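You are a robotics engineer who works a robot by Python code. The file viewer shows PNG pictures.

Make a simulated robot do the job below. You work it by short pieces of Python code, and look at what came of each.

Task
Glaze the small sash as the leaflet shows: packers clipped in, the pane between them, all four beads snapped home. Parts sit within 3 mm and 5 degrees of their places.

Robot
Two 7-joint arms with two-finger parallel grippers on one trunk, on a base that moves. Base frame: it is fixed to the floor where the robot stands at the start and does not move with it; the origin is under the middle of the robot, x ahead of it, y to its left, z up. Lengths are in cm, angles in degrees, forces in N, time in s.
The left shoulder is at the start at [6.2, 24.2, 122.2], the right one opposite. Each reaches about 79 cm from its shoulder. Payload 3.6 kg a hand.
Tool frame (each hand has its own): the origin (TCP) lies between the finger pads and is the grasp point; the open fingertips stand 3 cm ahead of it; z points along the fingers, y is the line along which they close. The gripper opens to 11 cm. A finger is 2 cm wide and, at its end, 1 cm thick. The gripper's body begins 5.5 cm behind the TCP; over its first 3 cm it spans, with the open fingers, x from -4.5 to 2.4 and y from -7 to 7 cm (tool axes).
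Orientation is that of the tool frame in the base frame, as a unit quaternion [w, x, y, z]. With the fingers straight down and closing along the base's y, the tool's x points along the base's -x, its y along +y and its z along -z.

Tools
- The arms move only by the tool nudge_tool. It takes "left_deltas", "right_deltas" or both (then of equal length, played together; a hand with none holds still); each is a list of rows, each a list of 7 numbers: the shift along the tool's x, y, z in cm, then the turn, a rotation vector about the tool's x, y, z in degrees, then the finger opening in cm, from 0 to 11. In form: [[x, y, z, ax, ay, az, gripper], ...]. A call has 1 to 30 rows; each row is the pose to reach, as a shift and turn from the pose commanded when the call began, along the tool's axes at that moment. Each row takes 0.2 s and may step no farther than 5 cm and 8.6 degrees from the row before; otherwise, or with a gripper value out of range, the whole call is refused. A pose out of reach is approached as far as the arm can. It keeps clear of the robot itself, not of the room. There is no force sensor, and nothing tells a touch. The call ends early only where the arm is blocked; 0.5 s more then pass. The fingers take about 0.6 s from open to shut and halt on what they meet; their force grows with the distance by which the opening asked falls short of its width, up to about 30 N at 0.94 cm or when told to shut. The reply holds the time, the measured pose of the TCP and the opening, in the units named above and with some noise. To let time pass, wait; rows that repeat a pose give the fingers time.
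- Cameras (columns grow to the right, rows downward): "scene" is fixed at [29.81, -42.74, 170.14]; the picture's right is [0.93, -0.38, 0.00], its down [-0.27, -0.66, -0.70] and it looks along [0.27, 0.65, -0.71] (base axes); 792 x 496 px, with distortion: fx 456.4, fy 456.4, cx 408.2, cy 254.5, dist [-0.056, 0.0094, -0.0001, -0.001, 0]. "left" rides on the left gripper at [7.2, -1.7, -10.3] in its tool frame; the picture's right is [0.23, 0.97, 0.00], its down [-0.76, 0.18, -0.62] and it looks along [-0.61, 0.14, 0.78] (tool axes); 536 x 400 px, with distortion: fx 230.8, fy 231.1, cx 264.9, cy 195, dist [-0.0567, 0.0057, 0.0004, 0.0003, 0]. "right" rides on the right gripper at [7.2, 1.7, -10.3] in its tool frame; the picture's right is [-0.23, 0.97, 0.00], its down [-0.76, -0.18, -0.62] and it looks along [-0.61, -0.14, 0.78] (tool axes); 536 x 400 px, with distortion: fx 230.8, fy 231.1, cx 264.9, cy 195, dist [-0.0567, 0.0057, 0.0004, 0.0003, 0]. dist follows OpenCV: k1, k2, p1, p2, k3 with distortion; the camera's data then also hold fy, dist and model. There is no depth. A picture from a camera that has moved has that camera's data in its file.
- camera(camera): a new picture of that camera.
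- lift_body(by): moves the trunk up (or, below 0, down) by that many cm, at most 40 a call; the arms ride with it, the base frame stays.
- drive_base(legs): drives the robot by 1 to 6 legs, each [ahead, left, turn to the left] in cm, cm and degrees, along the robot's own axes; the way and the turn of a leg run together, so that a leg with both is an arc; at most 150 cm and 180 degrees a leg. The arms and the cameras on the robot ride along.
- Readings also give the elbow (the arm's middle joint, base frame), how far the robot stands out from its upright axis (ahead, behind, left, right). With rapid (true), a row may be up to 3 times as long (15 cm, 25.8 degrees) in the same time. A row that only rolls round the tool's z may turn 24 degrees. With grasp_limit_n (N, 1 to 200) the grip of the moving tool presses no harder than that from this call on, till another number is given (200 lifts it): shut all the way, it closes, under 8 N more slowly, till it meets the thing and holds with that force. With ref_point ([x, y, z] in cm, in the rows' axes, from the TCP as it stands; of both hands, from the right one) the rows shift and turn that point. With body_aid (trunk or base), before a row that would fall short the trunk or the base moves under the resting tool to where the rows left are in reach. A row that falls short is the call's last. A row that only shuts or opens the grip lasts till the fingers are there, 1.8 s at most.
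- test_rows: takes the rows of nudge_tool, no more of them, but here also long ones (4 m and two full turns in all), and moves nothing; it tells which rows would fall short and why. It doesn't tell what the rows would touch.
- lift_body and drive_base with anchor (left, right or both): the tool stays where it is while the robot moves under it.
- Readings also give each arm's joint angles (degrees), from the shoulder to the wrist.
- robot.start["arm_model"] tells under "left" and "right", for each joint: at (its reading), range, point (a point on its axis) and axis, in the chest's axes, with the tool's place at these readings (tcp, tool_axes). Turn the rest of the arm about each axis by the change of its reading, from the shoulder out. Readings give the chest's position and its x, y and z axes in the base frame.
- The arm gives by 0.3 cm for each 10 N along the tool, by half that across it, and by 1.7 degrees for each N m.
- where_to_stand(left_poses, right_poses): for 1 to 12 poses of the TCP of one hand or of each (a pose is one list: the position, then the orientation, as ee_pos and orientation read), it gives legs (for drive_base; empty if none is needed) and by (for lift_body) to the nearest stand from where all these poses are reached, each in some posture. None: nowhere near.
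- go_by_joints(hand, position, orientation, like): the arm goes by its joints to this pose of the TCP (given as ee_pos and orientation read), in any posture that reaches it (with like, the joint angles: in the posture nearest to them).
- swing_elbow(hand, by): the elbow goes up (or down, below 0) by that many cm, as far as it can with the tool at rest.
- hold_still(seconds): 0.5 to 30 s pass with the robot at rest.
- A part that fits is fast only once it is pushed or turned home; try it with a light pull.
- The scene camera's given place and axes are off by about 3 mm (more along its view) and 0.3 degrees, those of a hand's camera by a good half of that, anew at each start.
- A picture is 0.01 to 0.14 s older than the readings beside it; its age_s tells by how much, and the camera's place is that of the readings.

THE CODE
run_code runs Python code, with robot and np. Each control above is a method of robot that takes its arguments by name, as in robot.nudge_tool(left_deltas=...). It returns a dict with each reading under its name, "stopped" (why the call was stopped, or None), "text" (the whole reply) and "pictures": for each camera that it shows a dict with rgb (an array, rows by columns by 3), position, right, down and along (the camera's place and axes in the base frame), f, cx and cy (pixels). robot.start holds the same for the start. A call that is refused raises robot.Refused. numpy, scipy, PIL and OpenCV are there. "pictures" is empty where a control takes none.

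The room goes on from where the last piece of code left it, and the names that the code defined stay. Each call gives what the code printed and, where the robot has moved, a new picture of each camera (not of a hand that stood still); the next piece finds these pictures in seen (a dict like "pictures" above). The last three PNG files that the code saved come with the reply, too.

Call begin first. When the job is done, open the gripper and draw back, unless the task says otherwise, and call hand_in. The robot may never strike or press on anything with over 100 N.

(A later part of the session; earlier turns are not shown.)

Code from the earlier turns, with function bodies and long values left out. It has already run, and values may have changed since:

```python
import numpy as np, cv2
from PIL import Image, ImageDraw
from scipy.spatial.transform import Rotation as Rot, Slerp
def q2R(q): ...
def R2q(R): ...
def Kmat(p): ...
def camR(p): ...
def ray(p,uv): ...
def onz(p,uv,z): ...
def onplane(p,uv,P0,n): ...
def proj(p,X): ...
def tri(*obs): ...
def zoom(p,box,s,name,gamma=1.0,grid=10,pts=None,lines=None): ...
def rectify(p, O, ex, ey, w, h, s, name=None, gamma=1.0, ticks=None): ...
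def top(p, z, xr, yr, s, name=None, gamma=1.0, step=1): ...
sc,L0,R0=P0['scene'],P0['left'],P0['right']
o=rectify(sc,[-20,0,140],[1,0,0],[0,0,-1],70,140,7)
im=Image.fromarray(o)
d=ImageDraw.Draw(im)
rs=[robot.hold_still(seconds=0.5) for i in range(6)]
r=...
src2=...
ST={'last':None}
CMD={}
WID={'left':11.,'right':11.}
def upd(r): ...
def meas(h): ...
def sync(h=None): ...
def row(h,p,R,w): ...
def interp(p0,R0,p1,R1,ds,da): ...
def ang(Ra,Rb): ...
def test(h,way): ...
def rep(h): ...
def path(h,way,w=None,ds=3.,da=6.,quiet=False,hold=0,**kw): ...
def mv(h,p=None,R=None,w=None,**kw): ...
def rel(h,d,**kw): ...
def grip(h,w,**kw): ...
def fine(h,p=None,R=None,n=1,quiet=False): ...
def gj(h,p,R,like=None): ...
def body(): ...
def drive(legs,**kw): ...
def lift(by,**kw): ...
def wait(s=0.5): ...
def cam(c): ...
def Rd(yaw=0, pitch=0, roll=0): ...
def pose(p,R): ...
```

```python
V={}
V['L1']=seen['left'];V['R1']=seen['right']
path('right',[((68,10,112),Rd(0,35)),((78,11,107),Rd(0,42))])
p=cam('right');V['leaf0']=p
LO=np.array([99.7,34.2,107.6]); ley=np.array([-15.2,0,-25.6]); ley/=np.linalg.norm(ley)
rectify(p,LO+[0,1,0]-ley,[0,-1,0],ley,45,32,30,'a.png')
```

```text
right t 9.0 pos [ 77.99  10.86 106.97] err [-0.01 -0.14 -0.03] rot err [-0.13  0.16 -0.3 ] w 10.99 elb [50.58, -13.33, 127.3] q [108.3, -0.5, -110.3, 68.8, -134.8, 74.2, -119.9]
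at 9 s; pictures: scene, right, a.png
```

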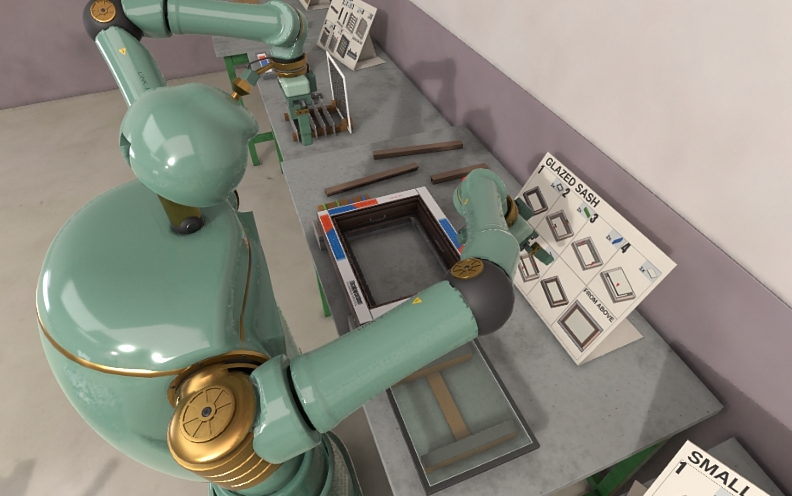

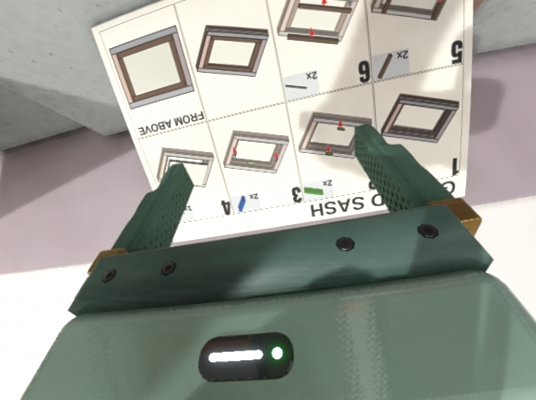

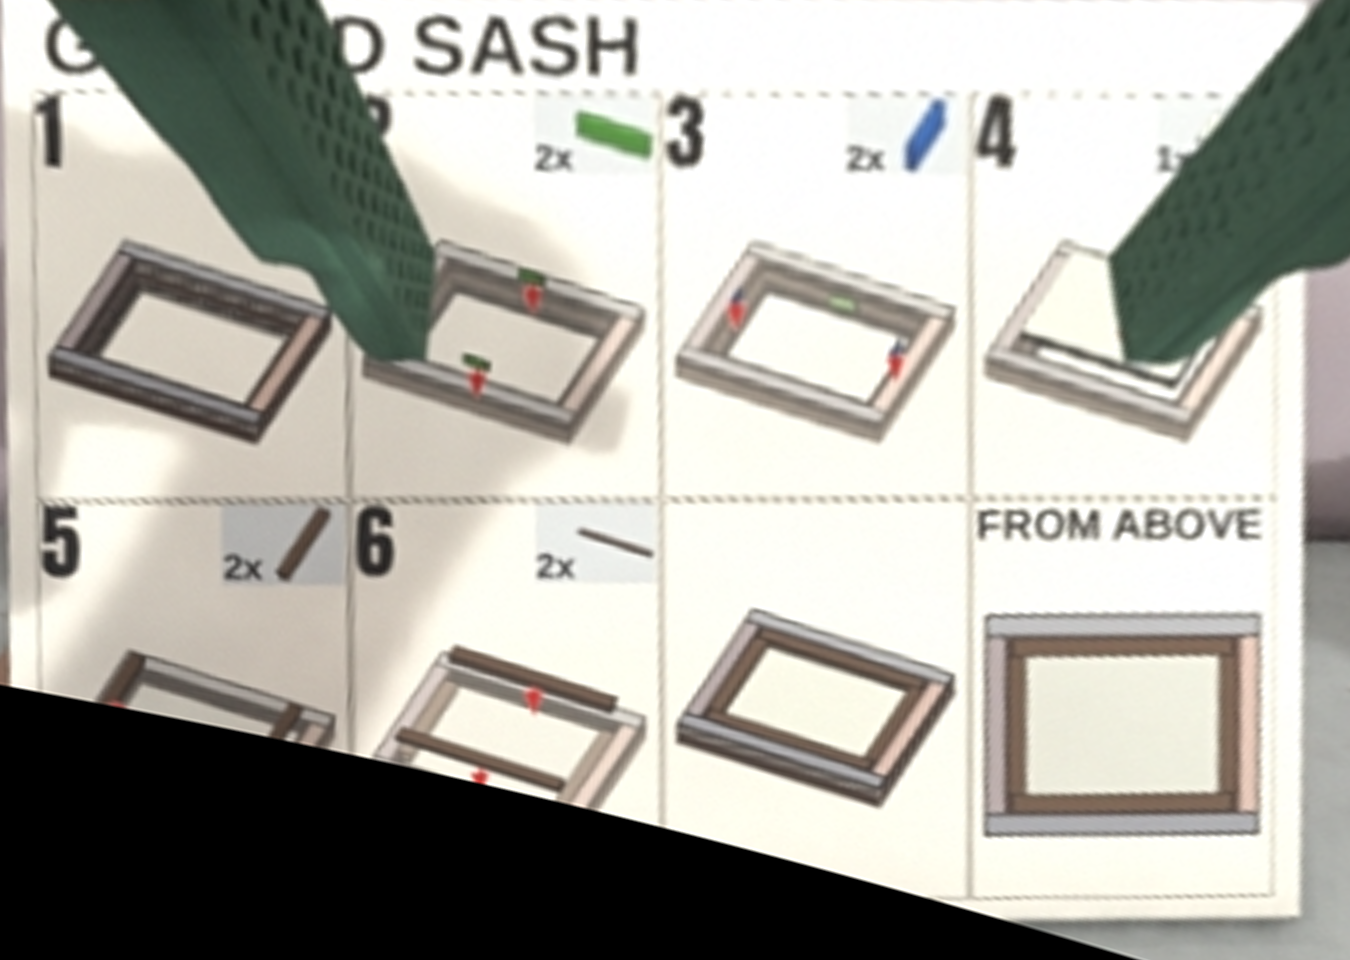

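```python
for way in [[((82,20,101),Rd(10,42))],[((84,20,100),Rd(10,42))]]: print(test('right',way))
```

```text
right hand would fall short: row 1 (row 1: joint 2 at its end (1 is at the shoulder); short by 0.5 cm and 0.0 degrees; the last pose is in reach with the trunk moved by -5.0 cm; with body_aid the robot looks for a place from which the rows are in reach)
right hand would fall short: row 1 (row 1: joint 2 at its end (1 is at the shoulder); short by 2.7 cm and 2.0 degrees; the last pose is in reach with the trunk moved by -10.0 cm; with body_aid the robot looks for a place from which the rows are in reach)
at 9 s; pictures: scene
```

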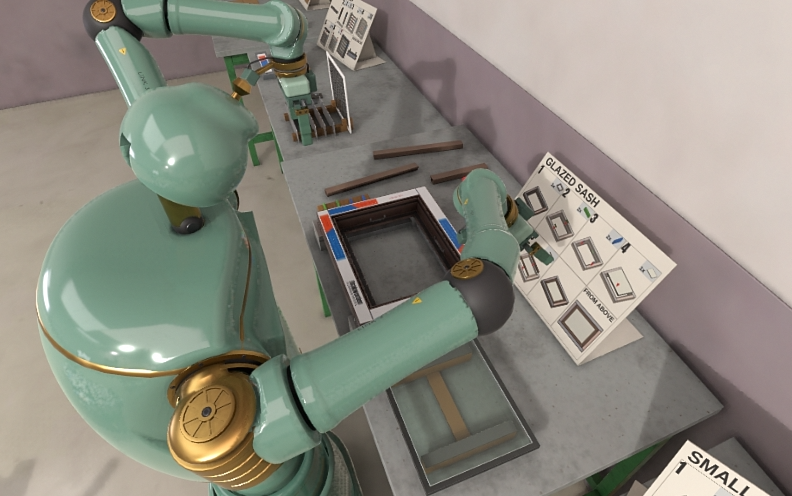

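```python
drive([[0,13,0.3]])
way=[((83,23,100),Rd(0,38))]
t=test('right',way);print(t)
if t.startswith('every'):
    path('right',way)
    p=cam('right');V['leaf1']=p
    rectify(p,LO+[0,1,0]+ley*12,[0,-1,0],ley,25,18,56,'a.png')
```

```text
base [13.98, 21.03, 0.2] chest [18.03, 21.39, 122.35] [0.1173, 0.0034, 0.9931] out [66.8, 30.7, 53.3, 30.0] travel [-33.6, 42.7]
every row is in reach
right t 12.1 pos [ 83.22  22.69 100.05] err [ 0.22 -0.31  0.05] rot err [ 0.11 -0.07  0.04] w 10.99 elb [50.97, 3.22, 120.9] q [96.4, -6.5, -109.3, 43.9, -128.2, 64.1, -133.2]
at 12 s; pictures: scene, right, left, a.png
```

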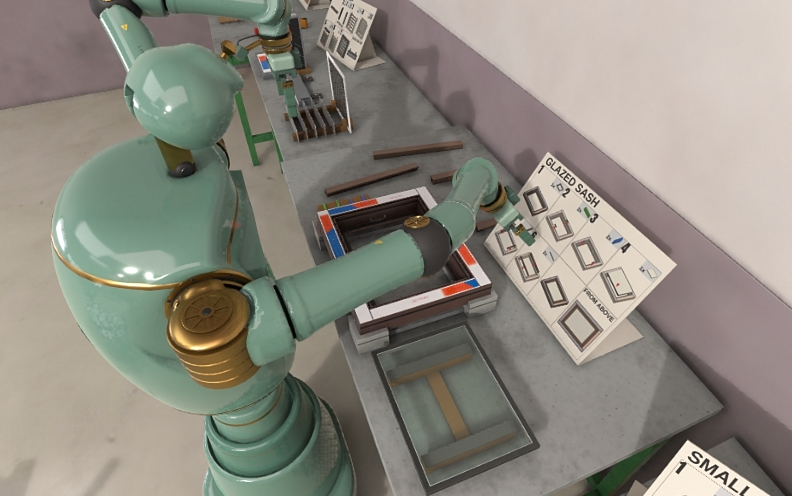

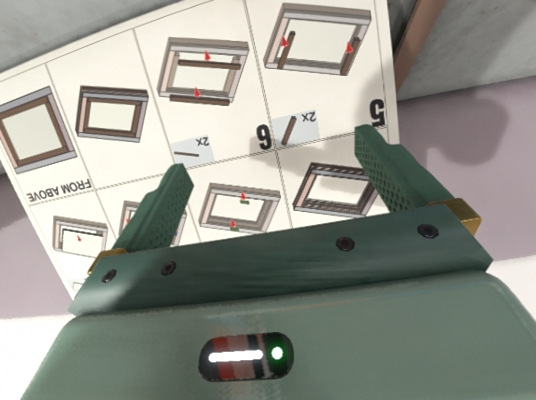

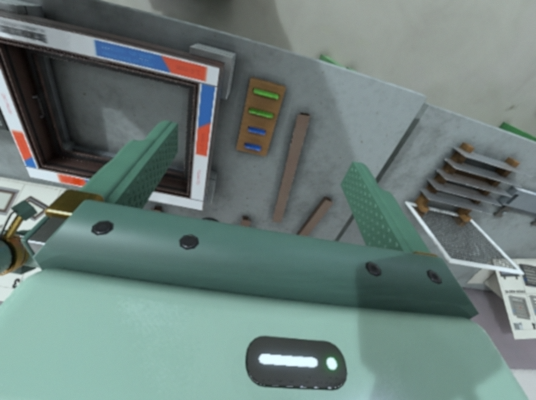

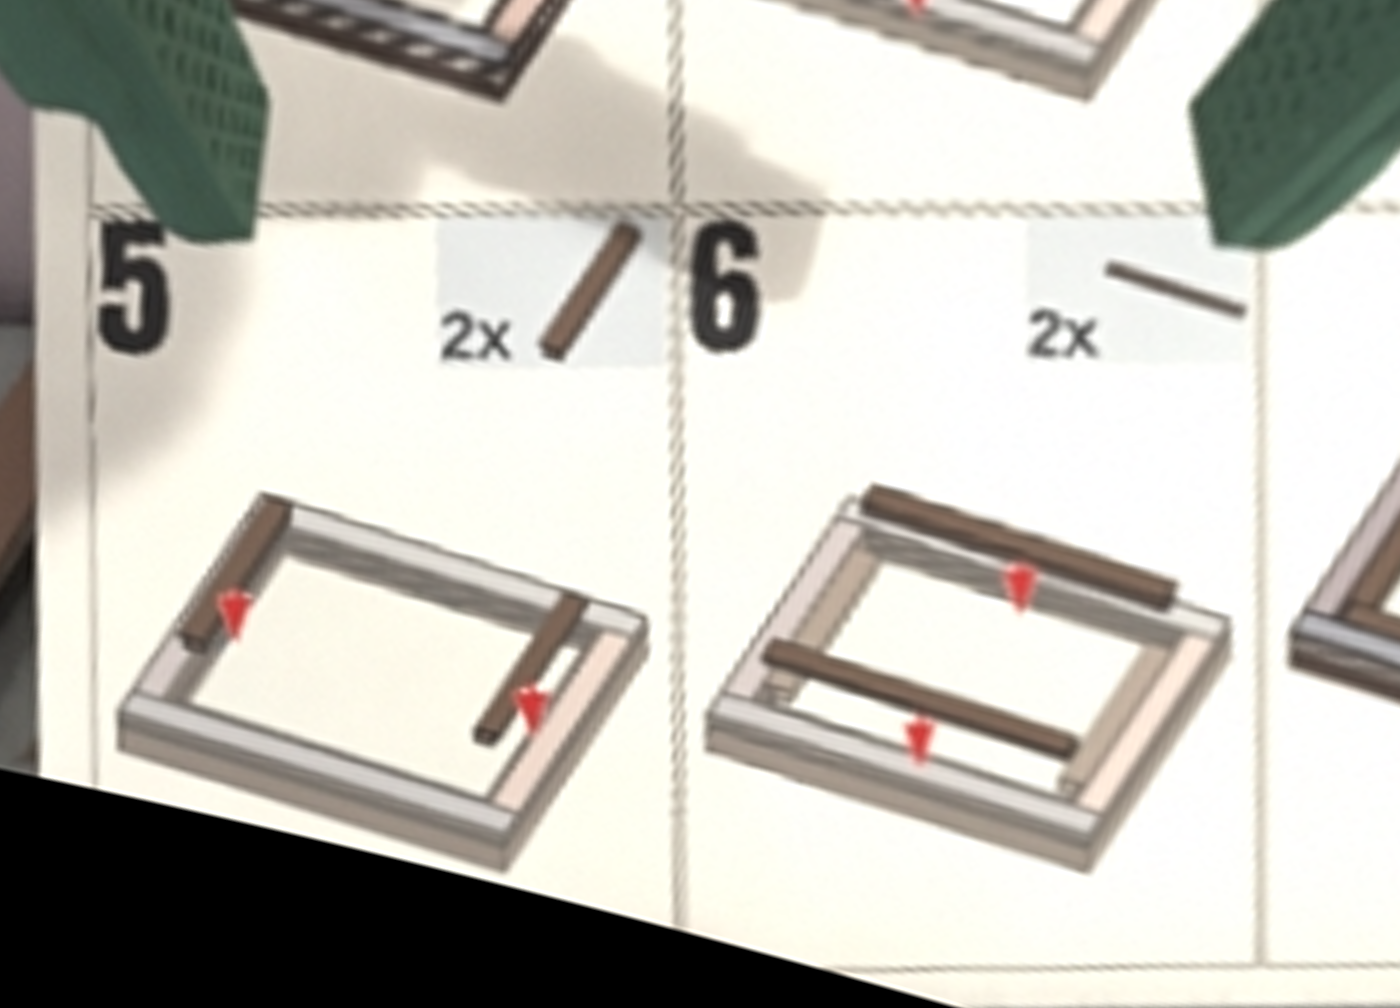

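```python
V['L2']=seen['left']
path('right',[((74,26,104),Rd(0,30)),((64,33,98),Rd(0,20))])
p=cam('right');V['f1']=p
zoom(p,(130,30,430,240),4.5,'a.png',0.6)
```

```text
right t 14.3 pos [64.1  32.59 97.89] err [ 0.1  -0.41 -0.11] rot err [-0.11 -0.15 -0.02] w 10.99 elb [49.96, 5.64, 123.56] q [101.1, -11.4, -108.6, 71.1, -124.6, 84.2, -117.1]
at 14 s; pictures: scene, right, a.png
```

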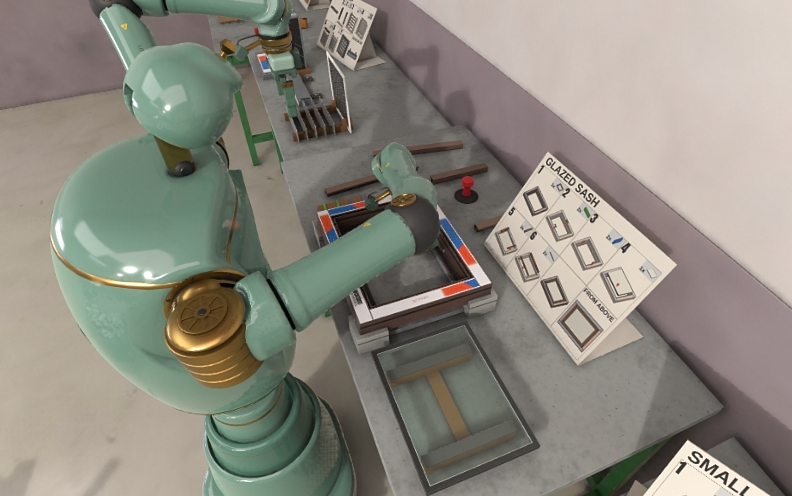

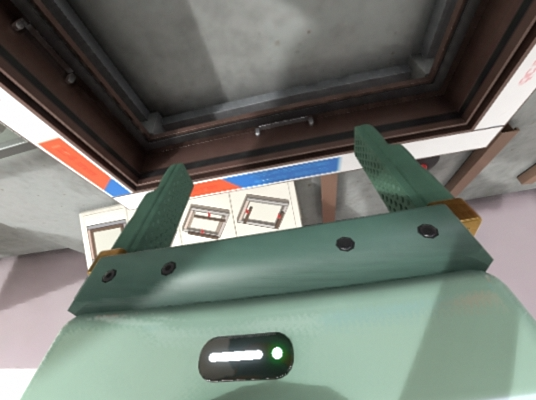

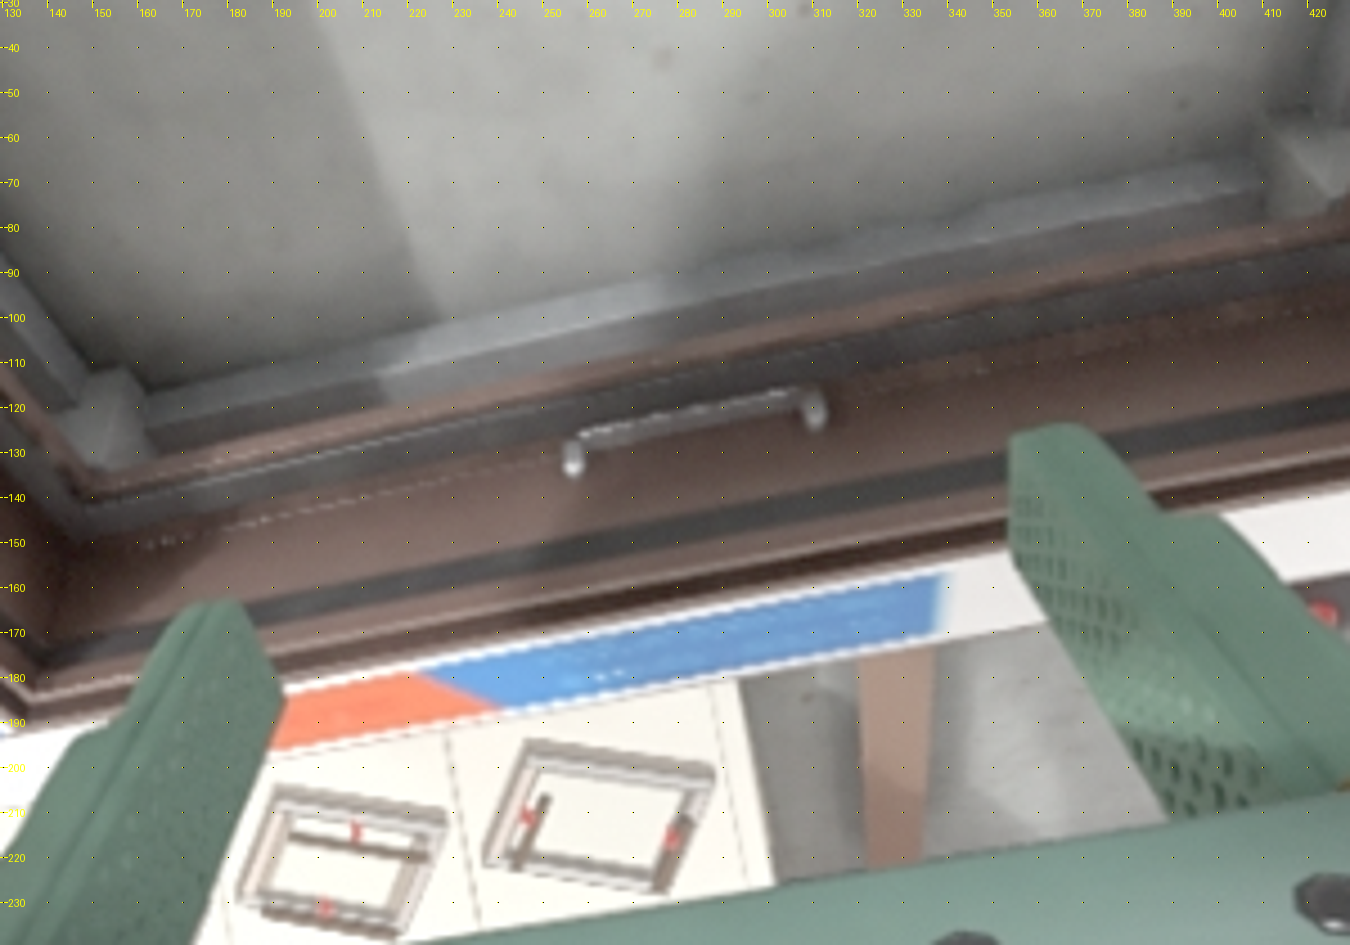

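```python
sync()
mv('right',(65.5,33,91.5),Rd(0,25),ds=2)
V['f2']=cam('right')
zoom(V['f2'],(200,60,370,190),8,'a.png',0.6)
path('right',[((65.5,33,97),Rd(0,15)),((73,33,96.5),Rd(0,-15))],ds=2)
V['f3']=cam('right')
zoom(V['f3'],(170,20,370,170),7,'b.png',0.6)
```

```text
right t 16.2 pos [65.46 33.08 91.49] err [-0.04  0.08 -0.01] rot err [ 0.16  0.04 -0.2 ] w 10.99 elb [49.64, 7.26, 119.49] q [93.5, -14.6, -114.1, 65.0, -131.4, 76.9, -111.3]
time_s: 17.7
left_ee_pos: [41.77, 61.73, 121.93]
left_orientation: [0.0, -0.002, 1.0, 0.0]
left_width: 11.0
left_joint angles: [30.4, 137.9, -13.4, 124.3, 164.3, -95.5, 42.7]
left_elbow: [13.27, 66.71, 144.2]
right_ee_pos: [68.35, 32.8, 96.93]
right_orientation: [0.025, 0.002, 1.0, 0.005]
right_width: 10.99
right_joint angles: [89.6, -23.0, -90.9, 28.6, -127.3, 99.6, -158.0]
right_elbow: [47.47, 11.46, 118.69]
right hand out of reach, approached as far as the arm can: row 6 (row 6: joint 2 at its end (1 is at the shoulder); short by 1.7 cm and 6.0 degrees)
right joints allow a turn about the tool's z of: [330.0, -10.0]
trunk travel left (down, up): [-33.6, 42.7]
robot x, y, heading: [13.99, 20.99, 0.2]
stands out: [58.9, 30.7, 52.9, 31.2]
chest position: [18.15, 21.01, 122.29]
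chest axes: [[0.993, 0.005, -0.1176], [-0.0051, 1.0, 0.0], [0.1176, 0.0006, 0.9931]]
right t 17.7 pos [68.35 32.8  96.93] err [-4.65 -0.2   0.43] rot err [  0.54 -17.86  -0.3 ] w 10.99 elb [47.47, 11.46, 118.69] q [89.6, -23.0, -90.9, 28.6, -127.3, 99.6, -158.0]
Traceback (most recent call last):
  File "code12", line 6, in <module>
    path('right',[((65.5,33,97),Rd(0,15)),((73,33,96.5),Rd(0,-15))],ds=2)
    ~~~~^^^^^^^^^^^^^^^^^^^^^^^^^^^^^^^^^^^^^^^^^^^^^^^^^^^^^^^^^^^^^^^^^
RuntimeError: move fell short
at 18 s; pictures: scene, right, a.png
```

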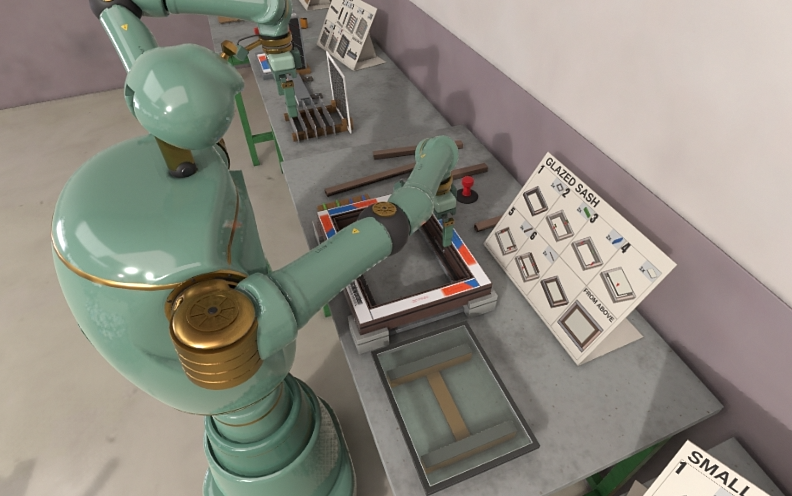

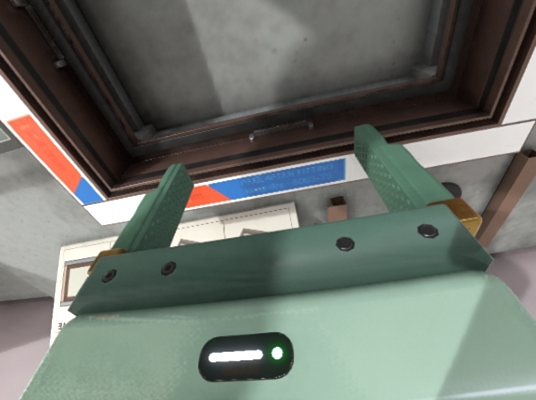

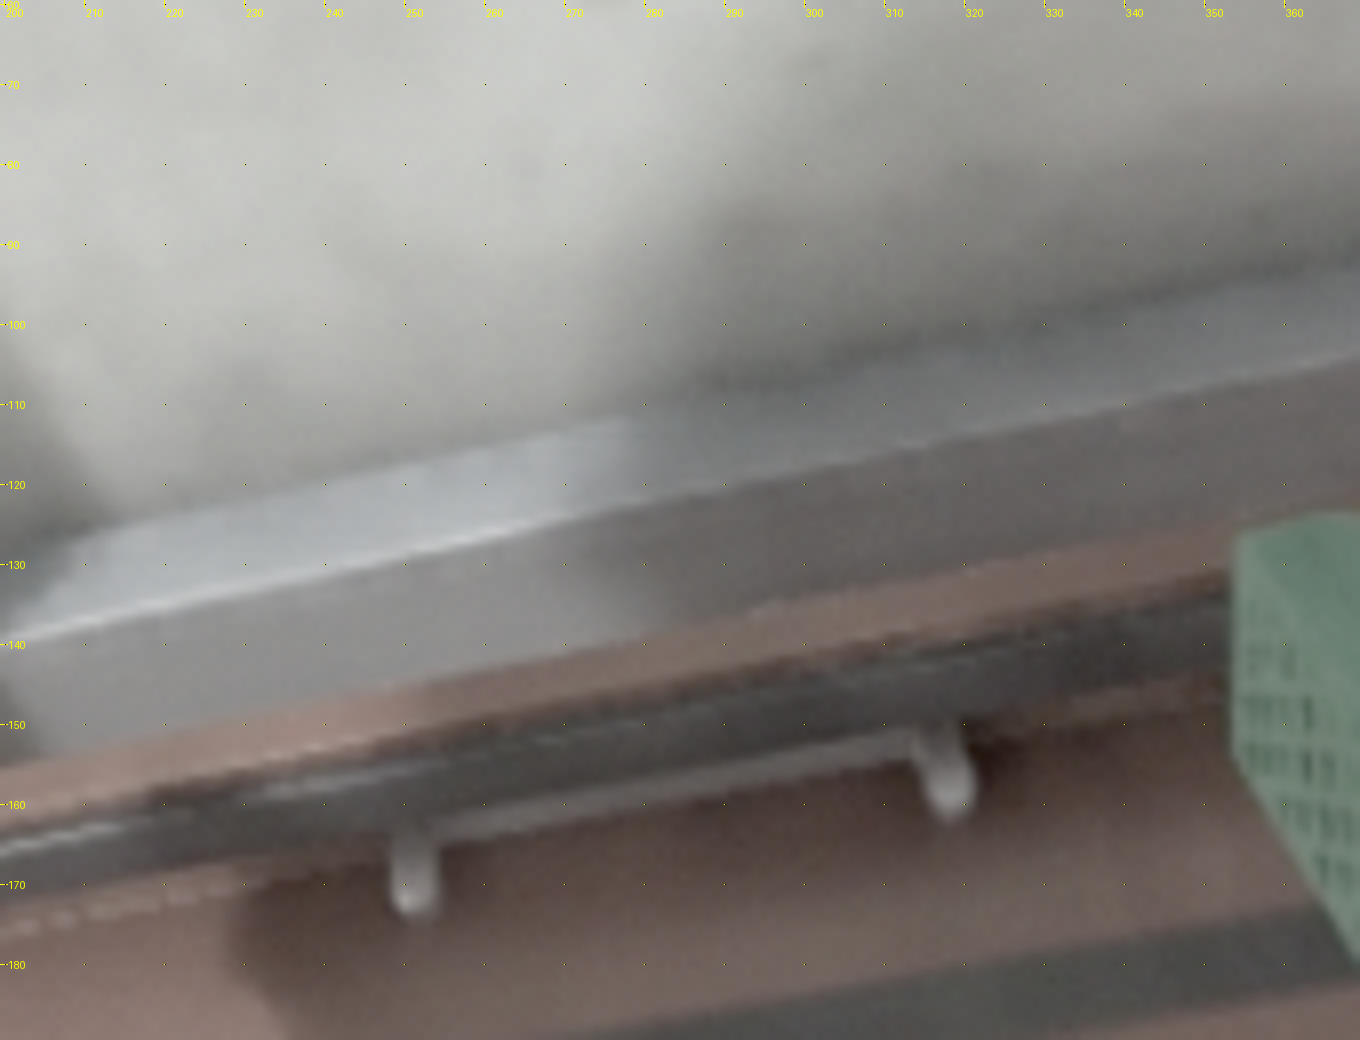

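```python
V['f3']=seen['right']
src3=r'''
from scipy.optimize import least_squares
AM=robot.start['arm_model']
def fk(h,q,full=False):
    m=AM[h]; R=np.eye(3); t=np.zeros(3); pts=[]
    for i in range(7):
        a=np.array(m['axis'][i],float); a/=np.linalg.norm(a); c=np.array(m['point'][i],float)
        pts.append(R@c+t)
        Ri=Rot.from_rotvec(a*np.radians(q[i]-m['at'][i])).as_matrix()
        t=t+R@(c-Ri@c); R=R@Ri
    p=R@np.array(m['tcp'])+t; Rt=R@np.array(m['tool_axes']).T
    return (p,Rt,np.array(pts)) if full else (p,Rt)
def chest(dx=(0,0,0)):
    r=ST['last']; C=np.array(r['chest axes']).T; U,_,W=np.linalg.svd(C); return np.array(r['chest position'])+np.array(dx,float),U@W
def iks(h,p,R,n=30,dx=(0,0,0),seed=0,q0=None):
    c,C=chest(dx); pl=C.T@(np.array(p,float)-c); Rl=C.T@R
    rg=np.array(AM[h]['range']); mid=rg.mean(1); half=(rg[:,1]-rg[:,0])/2
    def f(q):
        a,b=fk(h,q); return np.r_[a-pl,20*Rot.from_matrix(Rl.T@b).as_rotvec(),0.15*((q-mid)/half)**3]
    rs=np.random.RandomState(seed); out=[]
    for i in range(n):
        s=rs.uniform(rg[:,0]+5,rg[:,1]-5) if q0 is None or i else np.clip(q0,rg[:,0]+1,rg[:,1]-1)
        o=least_squares(f,s,bounds=(rg[:,0],rg[:,1]),max_nfev=60,x_scale=30)
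        if np.linalg.norm(o.fun[:6])<0.15 and not any(np.abs(o.x-b[1]).max()<15 for b in out):
            out.append((np.minimum(o.x-rg[:,0],rg[:,1]-o.x).min(),o.x,c+C@fk(h,o.x,True)[2][3]))
    return sorted(out,key=lambda a:-a[0])
_path=path
def path(h,way,w=None,check=True,**kw):
    if check:
        p0,R0=CMD[h]; W=[]
        for p,R in way:
            p=np.array(p0 if p is None else p,float); R=R0 if R is None else R; W.append((p,R)); p0,R0=p,R
        if any(np.linalg.norm(p-CMD[h][0])>1.5 or ang(R,CMD[h][1])>3 for p,R in W):
            t=test(h,W)
            if not t.startswith('every'): raise RuntimeError('not moved: '+t)
    return _path(h,way,w,**kw)
'''
open('k.py','w').write(src3); exec(src3)
sync()
path('right',[((60,25,104),Rd(0,5)),((48,-8,112),Rd(0,0))],ds=4)
c,C=chest()
for h in ['left','right']:
    a,b=fk(h,ST['last'][h+'_joint angles']); print(c+C@a-meas(h)[0],ang(C@b,meas(h)[1]))
import time;t=time.time()
for s in iks('left',(60,45,97),Rd(),n=25): print(round(s[0]),np.round(s[1]),s[2])
print(time.time()-t)
```

```text
right t 20.9 pos [ 48.05  -7.9  111.93] err [ 0.05  0.1  -0.07] rot err [-0.   -0.34  0.11] w 10.99 elb [32.52, -31.76, 125.44] q [109.0, 71.3, -84.5, 132.9, -118.7, 123.9, -160.0]
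[-0.07 -0.09 -0.02] 0.11345322962772415
[-0.16 -0.04  0.06] 0.035656604180968686
38 [  85.   50.  -87.  106.  114. -105.   89.] [ 41.51  67.17 118.18]
23 [ 103.   48. -110.  106. -116.   88. -149.] [ 42.43  66.58 124.  ]
6 [ -58.  141.   43.  106.  -95.   66. -143.] [ 43.61  63.19 131.46]
0 [ 48.  34. -34. 106. 161. 164. 149.] [ 39.25  61.19 103.92]
3.6545276641845703
at 21 s; pictures: scene, right
```

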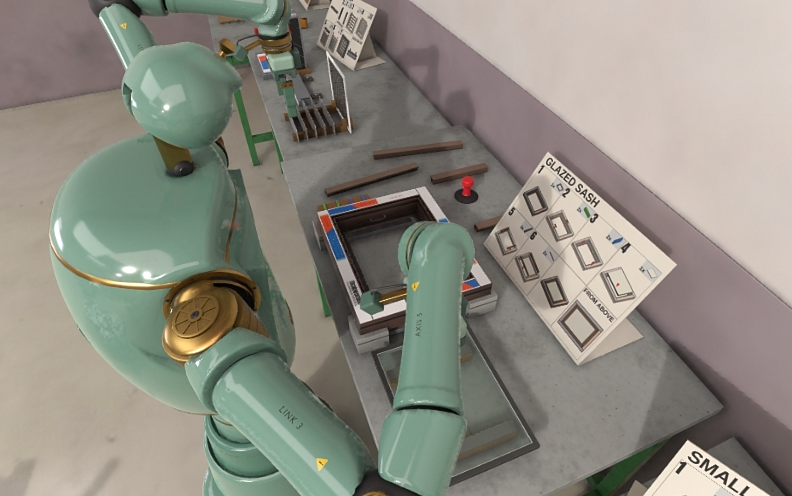

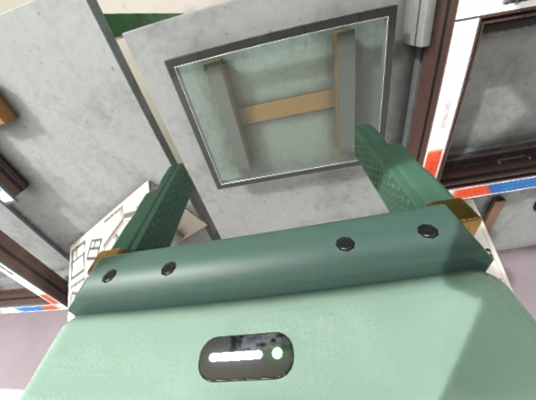

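```python
V['pane1']=seen['right']
gj('left',(55,55,118),Rd(),like=[95,50,-87,106,114,-105,89])
mv('left',(53,63,93),Rd(0,0))
V['t1']=cam('left')
zoom(V['t1'],(160,0,420,220),5,'a.png',0.7)
```

```text
left t 24.0 pos [ 55.05  55.   117.99] err [ 0.05  0.   -0.01] rot err [-0.11  0.    0.  ] w 11.0 elb [33.73, 72.62, 127.99] q [111.3, 66.5, -83.9, 110.1, 154.1, -135.7, 96.4]
left t 26.4 pos [52.95 63.01 92.97] err [-0.05  0.01 -0.03] rot err [-0.11  0.   -0.11] w 11.0 elb [28.02, 75.19, 120.12] q [71.7, 78.1, -84.5, 108.5, 105.4, -88.6, 57.3]
at 26 s; pictures: scene, left, a.png
```

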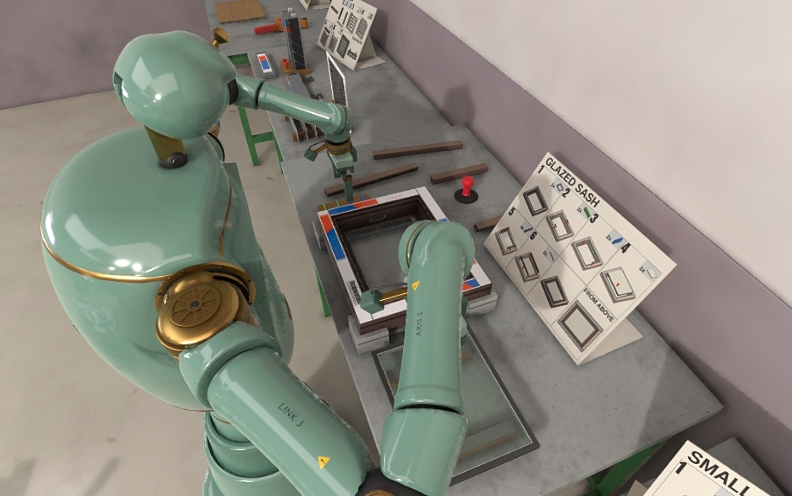

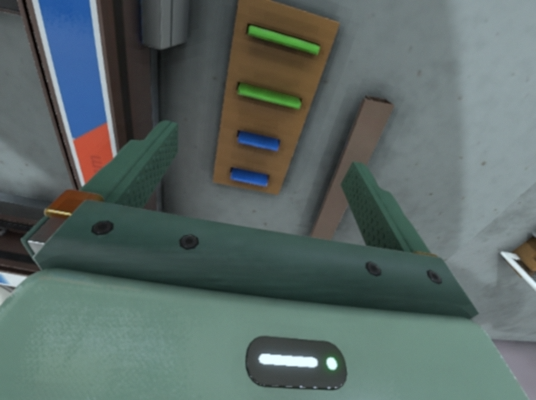

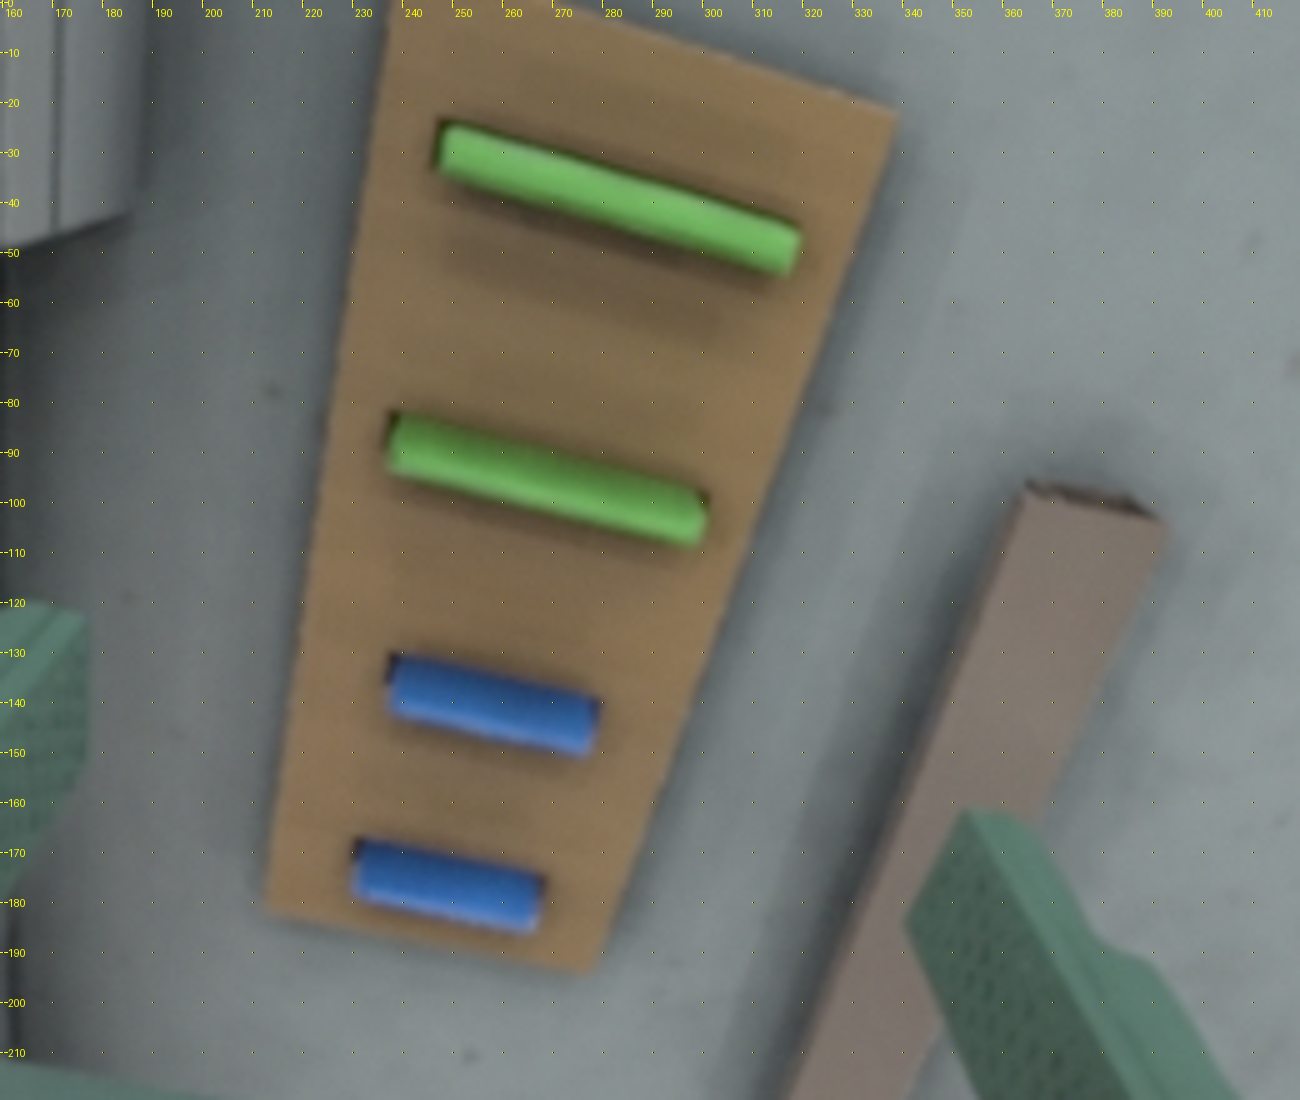

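```python
mv('left',(50,64,90.5),Rd(0,20),ds=2)
V['t2']=cam('left')
zoom(V['t2'],(180,20,400,220),6,'a.png',0.7)
path('left',[((52,66,95),Rd(-30,10)),((52,65,92),Rd(-90,15))])
V['t3']=cam('left')
zoom(V['t3'],(110,20,400,220),4.8,'b.png',0.7)
```

```text
left t 27.7 pos [50.06 63.96 90.57] err [ 0.06 -0.04  0.07] rot err [ 0.   -0.04 -0.  ] w 11.0 elb [21.34, 76.05, 122.5] q [61.6, 90.8, -88.3, 121.9, 70.5, -54.9, 59.1]
left t 32.2 pos [51.87 65.02 92.03] err [-0.13  0.02  0.03] rot err [0.46 0.09 0.07] w 11.0 elb [25.35, 75.66, 120.73] q [62.7, 82.5, -77.9, 100.2, 119.3, -78.3, -55.1]
at 32 s; pictures: scene, left, a.png, b.png
```

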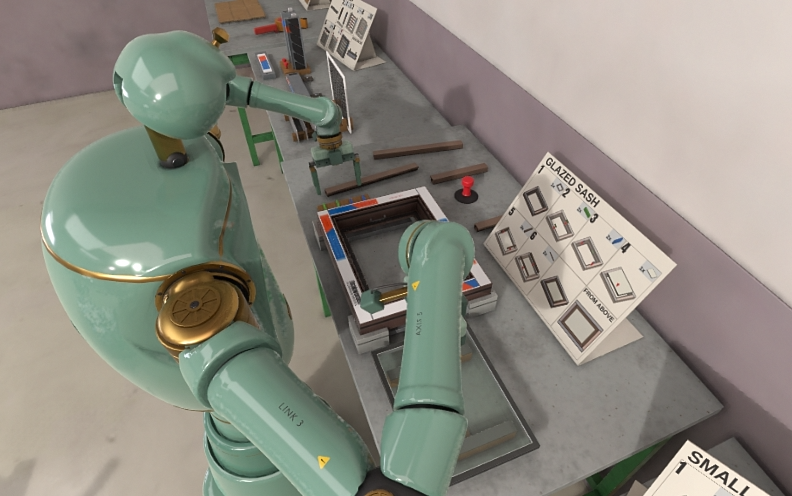

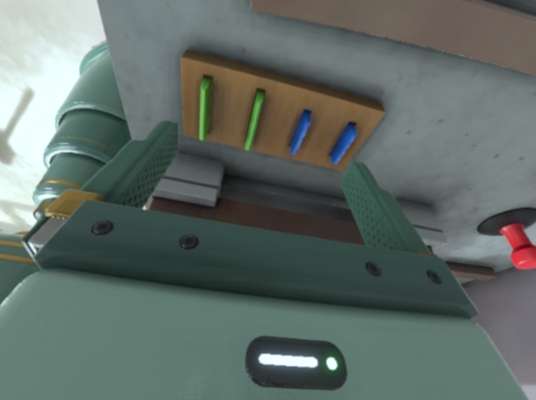

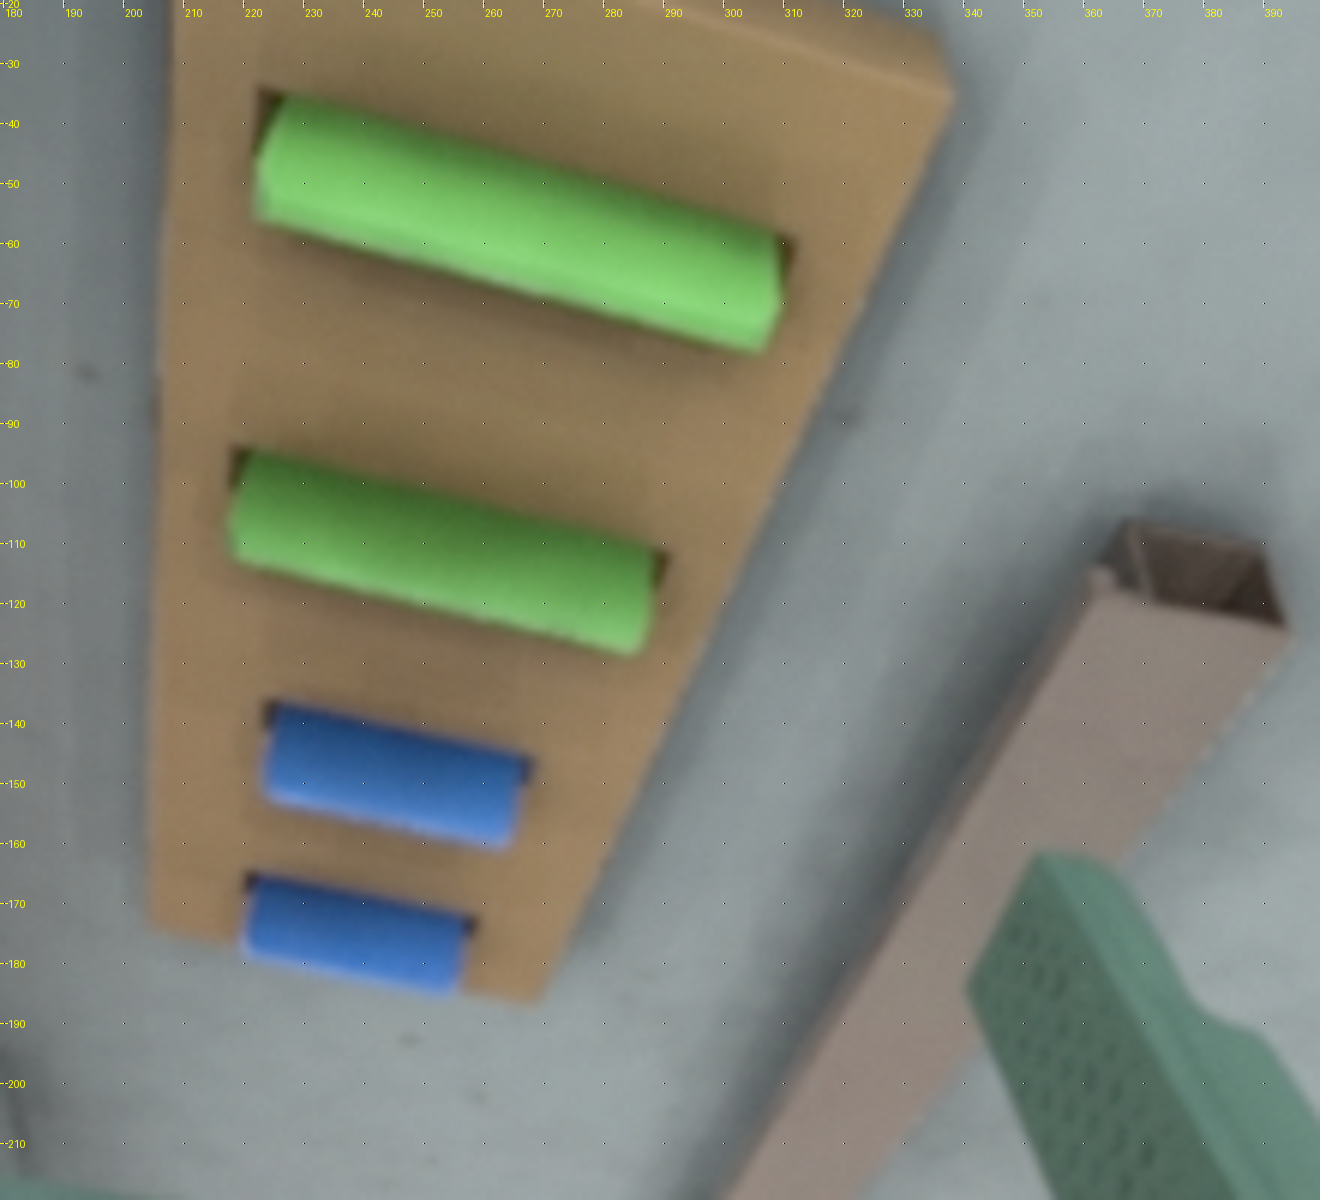

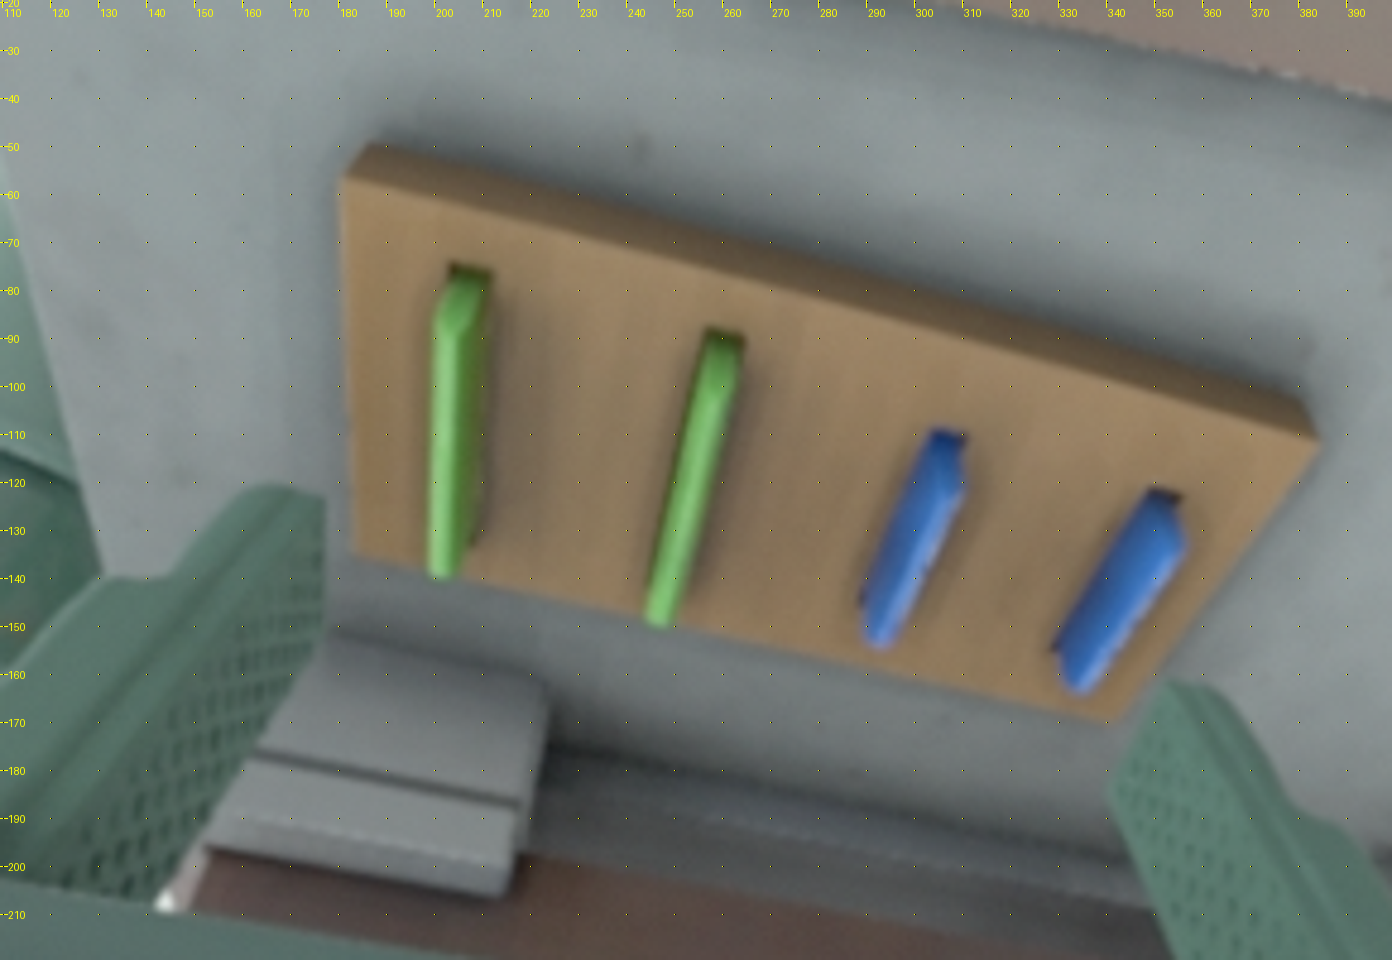

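```python
path('left',[((52,62,102),Rd(-90,0)),((58,36,103),Rd(-90,0))])
ring=[]
for yaw,p,pit in [(-90,(58,30,99),10),(-135,(56,34,102),0),(-180,(53,35,99),8),(-135,(58,38,108),10),(-45,(60,33,103),5),(0,(63,36,99),5),(45,(60,40,103),5),(90,(58,42,99),10)]:
    try:
        p0,R0=CMD['left']
        mv('left',p,Rd(yaw,pit),da=8); wait()
        ring.append(cam('left'))
    except RuntimeError as e: print(yaw,e)
def sheet(ps,name,cols=3,crop=(0,0,536,260),gamma=0.7,s=1):
    ims=[zoom(p,crop,s,None,gamma,grid=0) for p in ps]; w,h=ims[0].size
    o=Image.new('RGB',(w*cols,h*(-(-len(ims)//cols))))
    for i,m in enumerate(ims): o.paste(m,(i%cols*w,i//cols*h))
    o.save(name)
sheet(ring,'a.png')
```

```text
left t 35.3 pos [ 57.95  36.13 102.99] err [-0.05  0.13 -0.01] rot err [ 0.16  0.   -0.08] w 11.0 elb [45.57, 62.01, 121.27] q [90.6, 38.3, -86.4, 109.5, 122.7, -112.2, 17.3]
left t 36.4 pos [57.91 30.09 99.06] err [-0.09  0.09  0.06] rot err [ 0.1   0.15 -0.09] w 11.0 elb [46.4, 59.79, 116.93] q [81.0, 33.3, -82.2, 106.7, 112.2, -100.7, 12.9]
left t 38.5 pos [ 55.9   34.03 101.97] err [-0.1   0.03 -0.03] rot err [ 0.21  0.09 -0.18] w 11.0 elb [45.79, 60.9, 118.81] q [84.0, 35.7, -81.3, 112.5, 121.1, -117.4, -20.4]
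left t 40.6 pos [52.94 35.07 98.97] err [-0.06  0.07 -0.03] rot err [ 0.21  0.14 -0.24] w 11.0 elb [44.37, 61.3, 114.5] q [74.4, 36.6, -75.3, 113.4, 126.3, -125.1, -62.0]
left t 42.6 pos [ 58.03  38.14 107.96] err [ 0.03  0.14 -0.04] rot err [ 0.22 -0.09  0.2 ] w 11.0 elb [44.34, 64.06, 122.1] q [90.9, 42.4, -77.9, 105.3, 138.1, -118.5, -31.4]
left t 45.9 pos [ 59.95  32.98 103.05] err [-0.05 -0.02  0.05] rot err [ 0.18  0.21 -0.07] w 11.0 elb [46.96, 60.36, 124.42] q [97.8, 34.4, -95.4, 106.1, 117.6, -97.2, 56.2]
left t 48.0 pos [62.88 36.11 99.02] err [-0.12  0.11  0.02] rot err [0.33 0.19 0.36] w 11.0 elb [46.88, 60.16, 123.58] q [97.0, 34.2, -101.8, 99.7, 111.7, -92.0, 93.8]
left t 50.0 pos [ 60.01  40.12 102.99] err [ 0.01  0.12 -0.01] rot err [ 0.16 -0.02  0.23] w 11.0 elb [44.63, 63.49, 128.5] q [108.8, 40.4, -109.5, 108.7, 119.0, -93.6, 139.9]
left t 52.2 pos [57.95 42.11 99.  ] err [-0.05  0.11  0.  ] rot err [ 0.07 -0.18  0.15] w 11.0 elb [45.6, 55.79, 137.64] q [128.5, 23.0, -146.2, 109.7, 123.3, -62.2, 172.3]
at 53 s; pictures: scene, left, a.png
```

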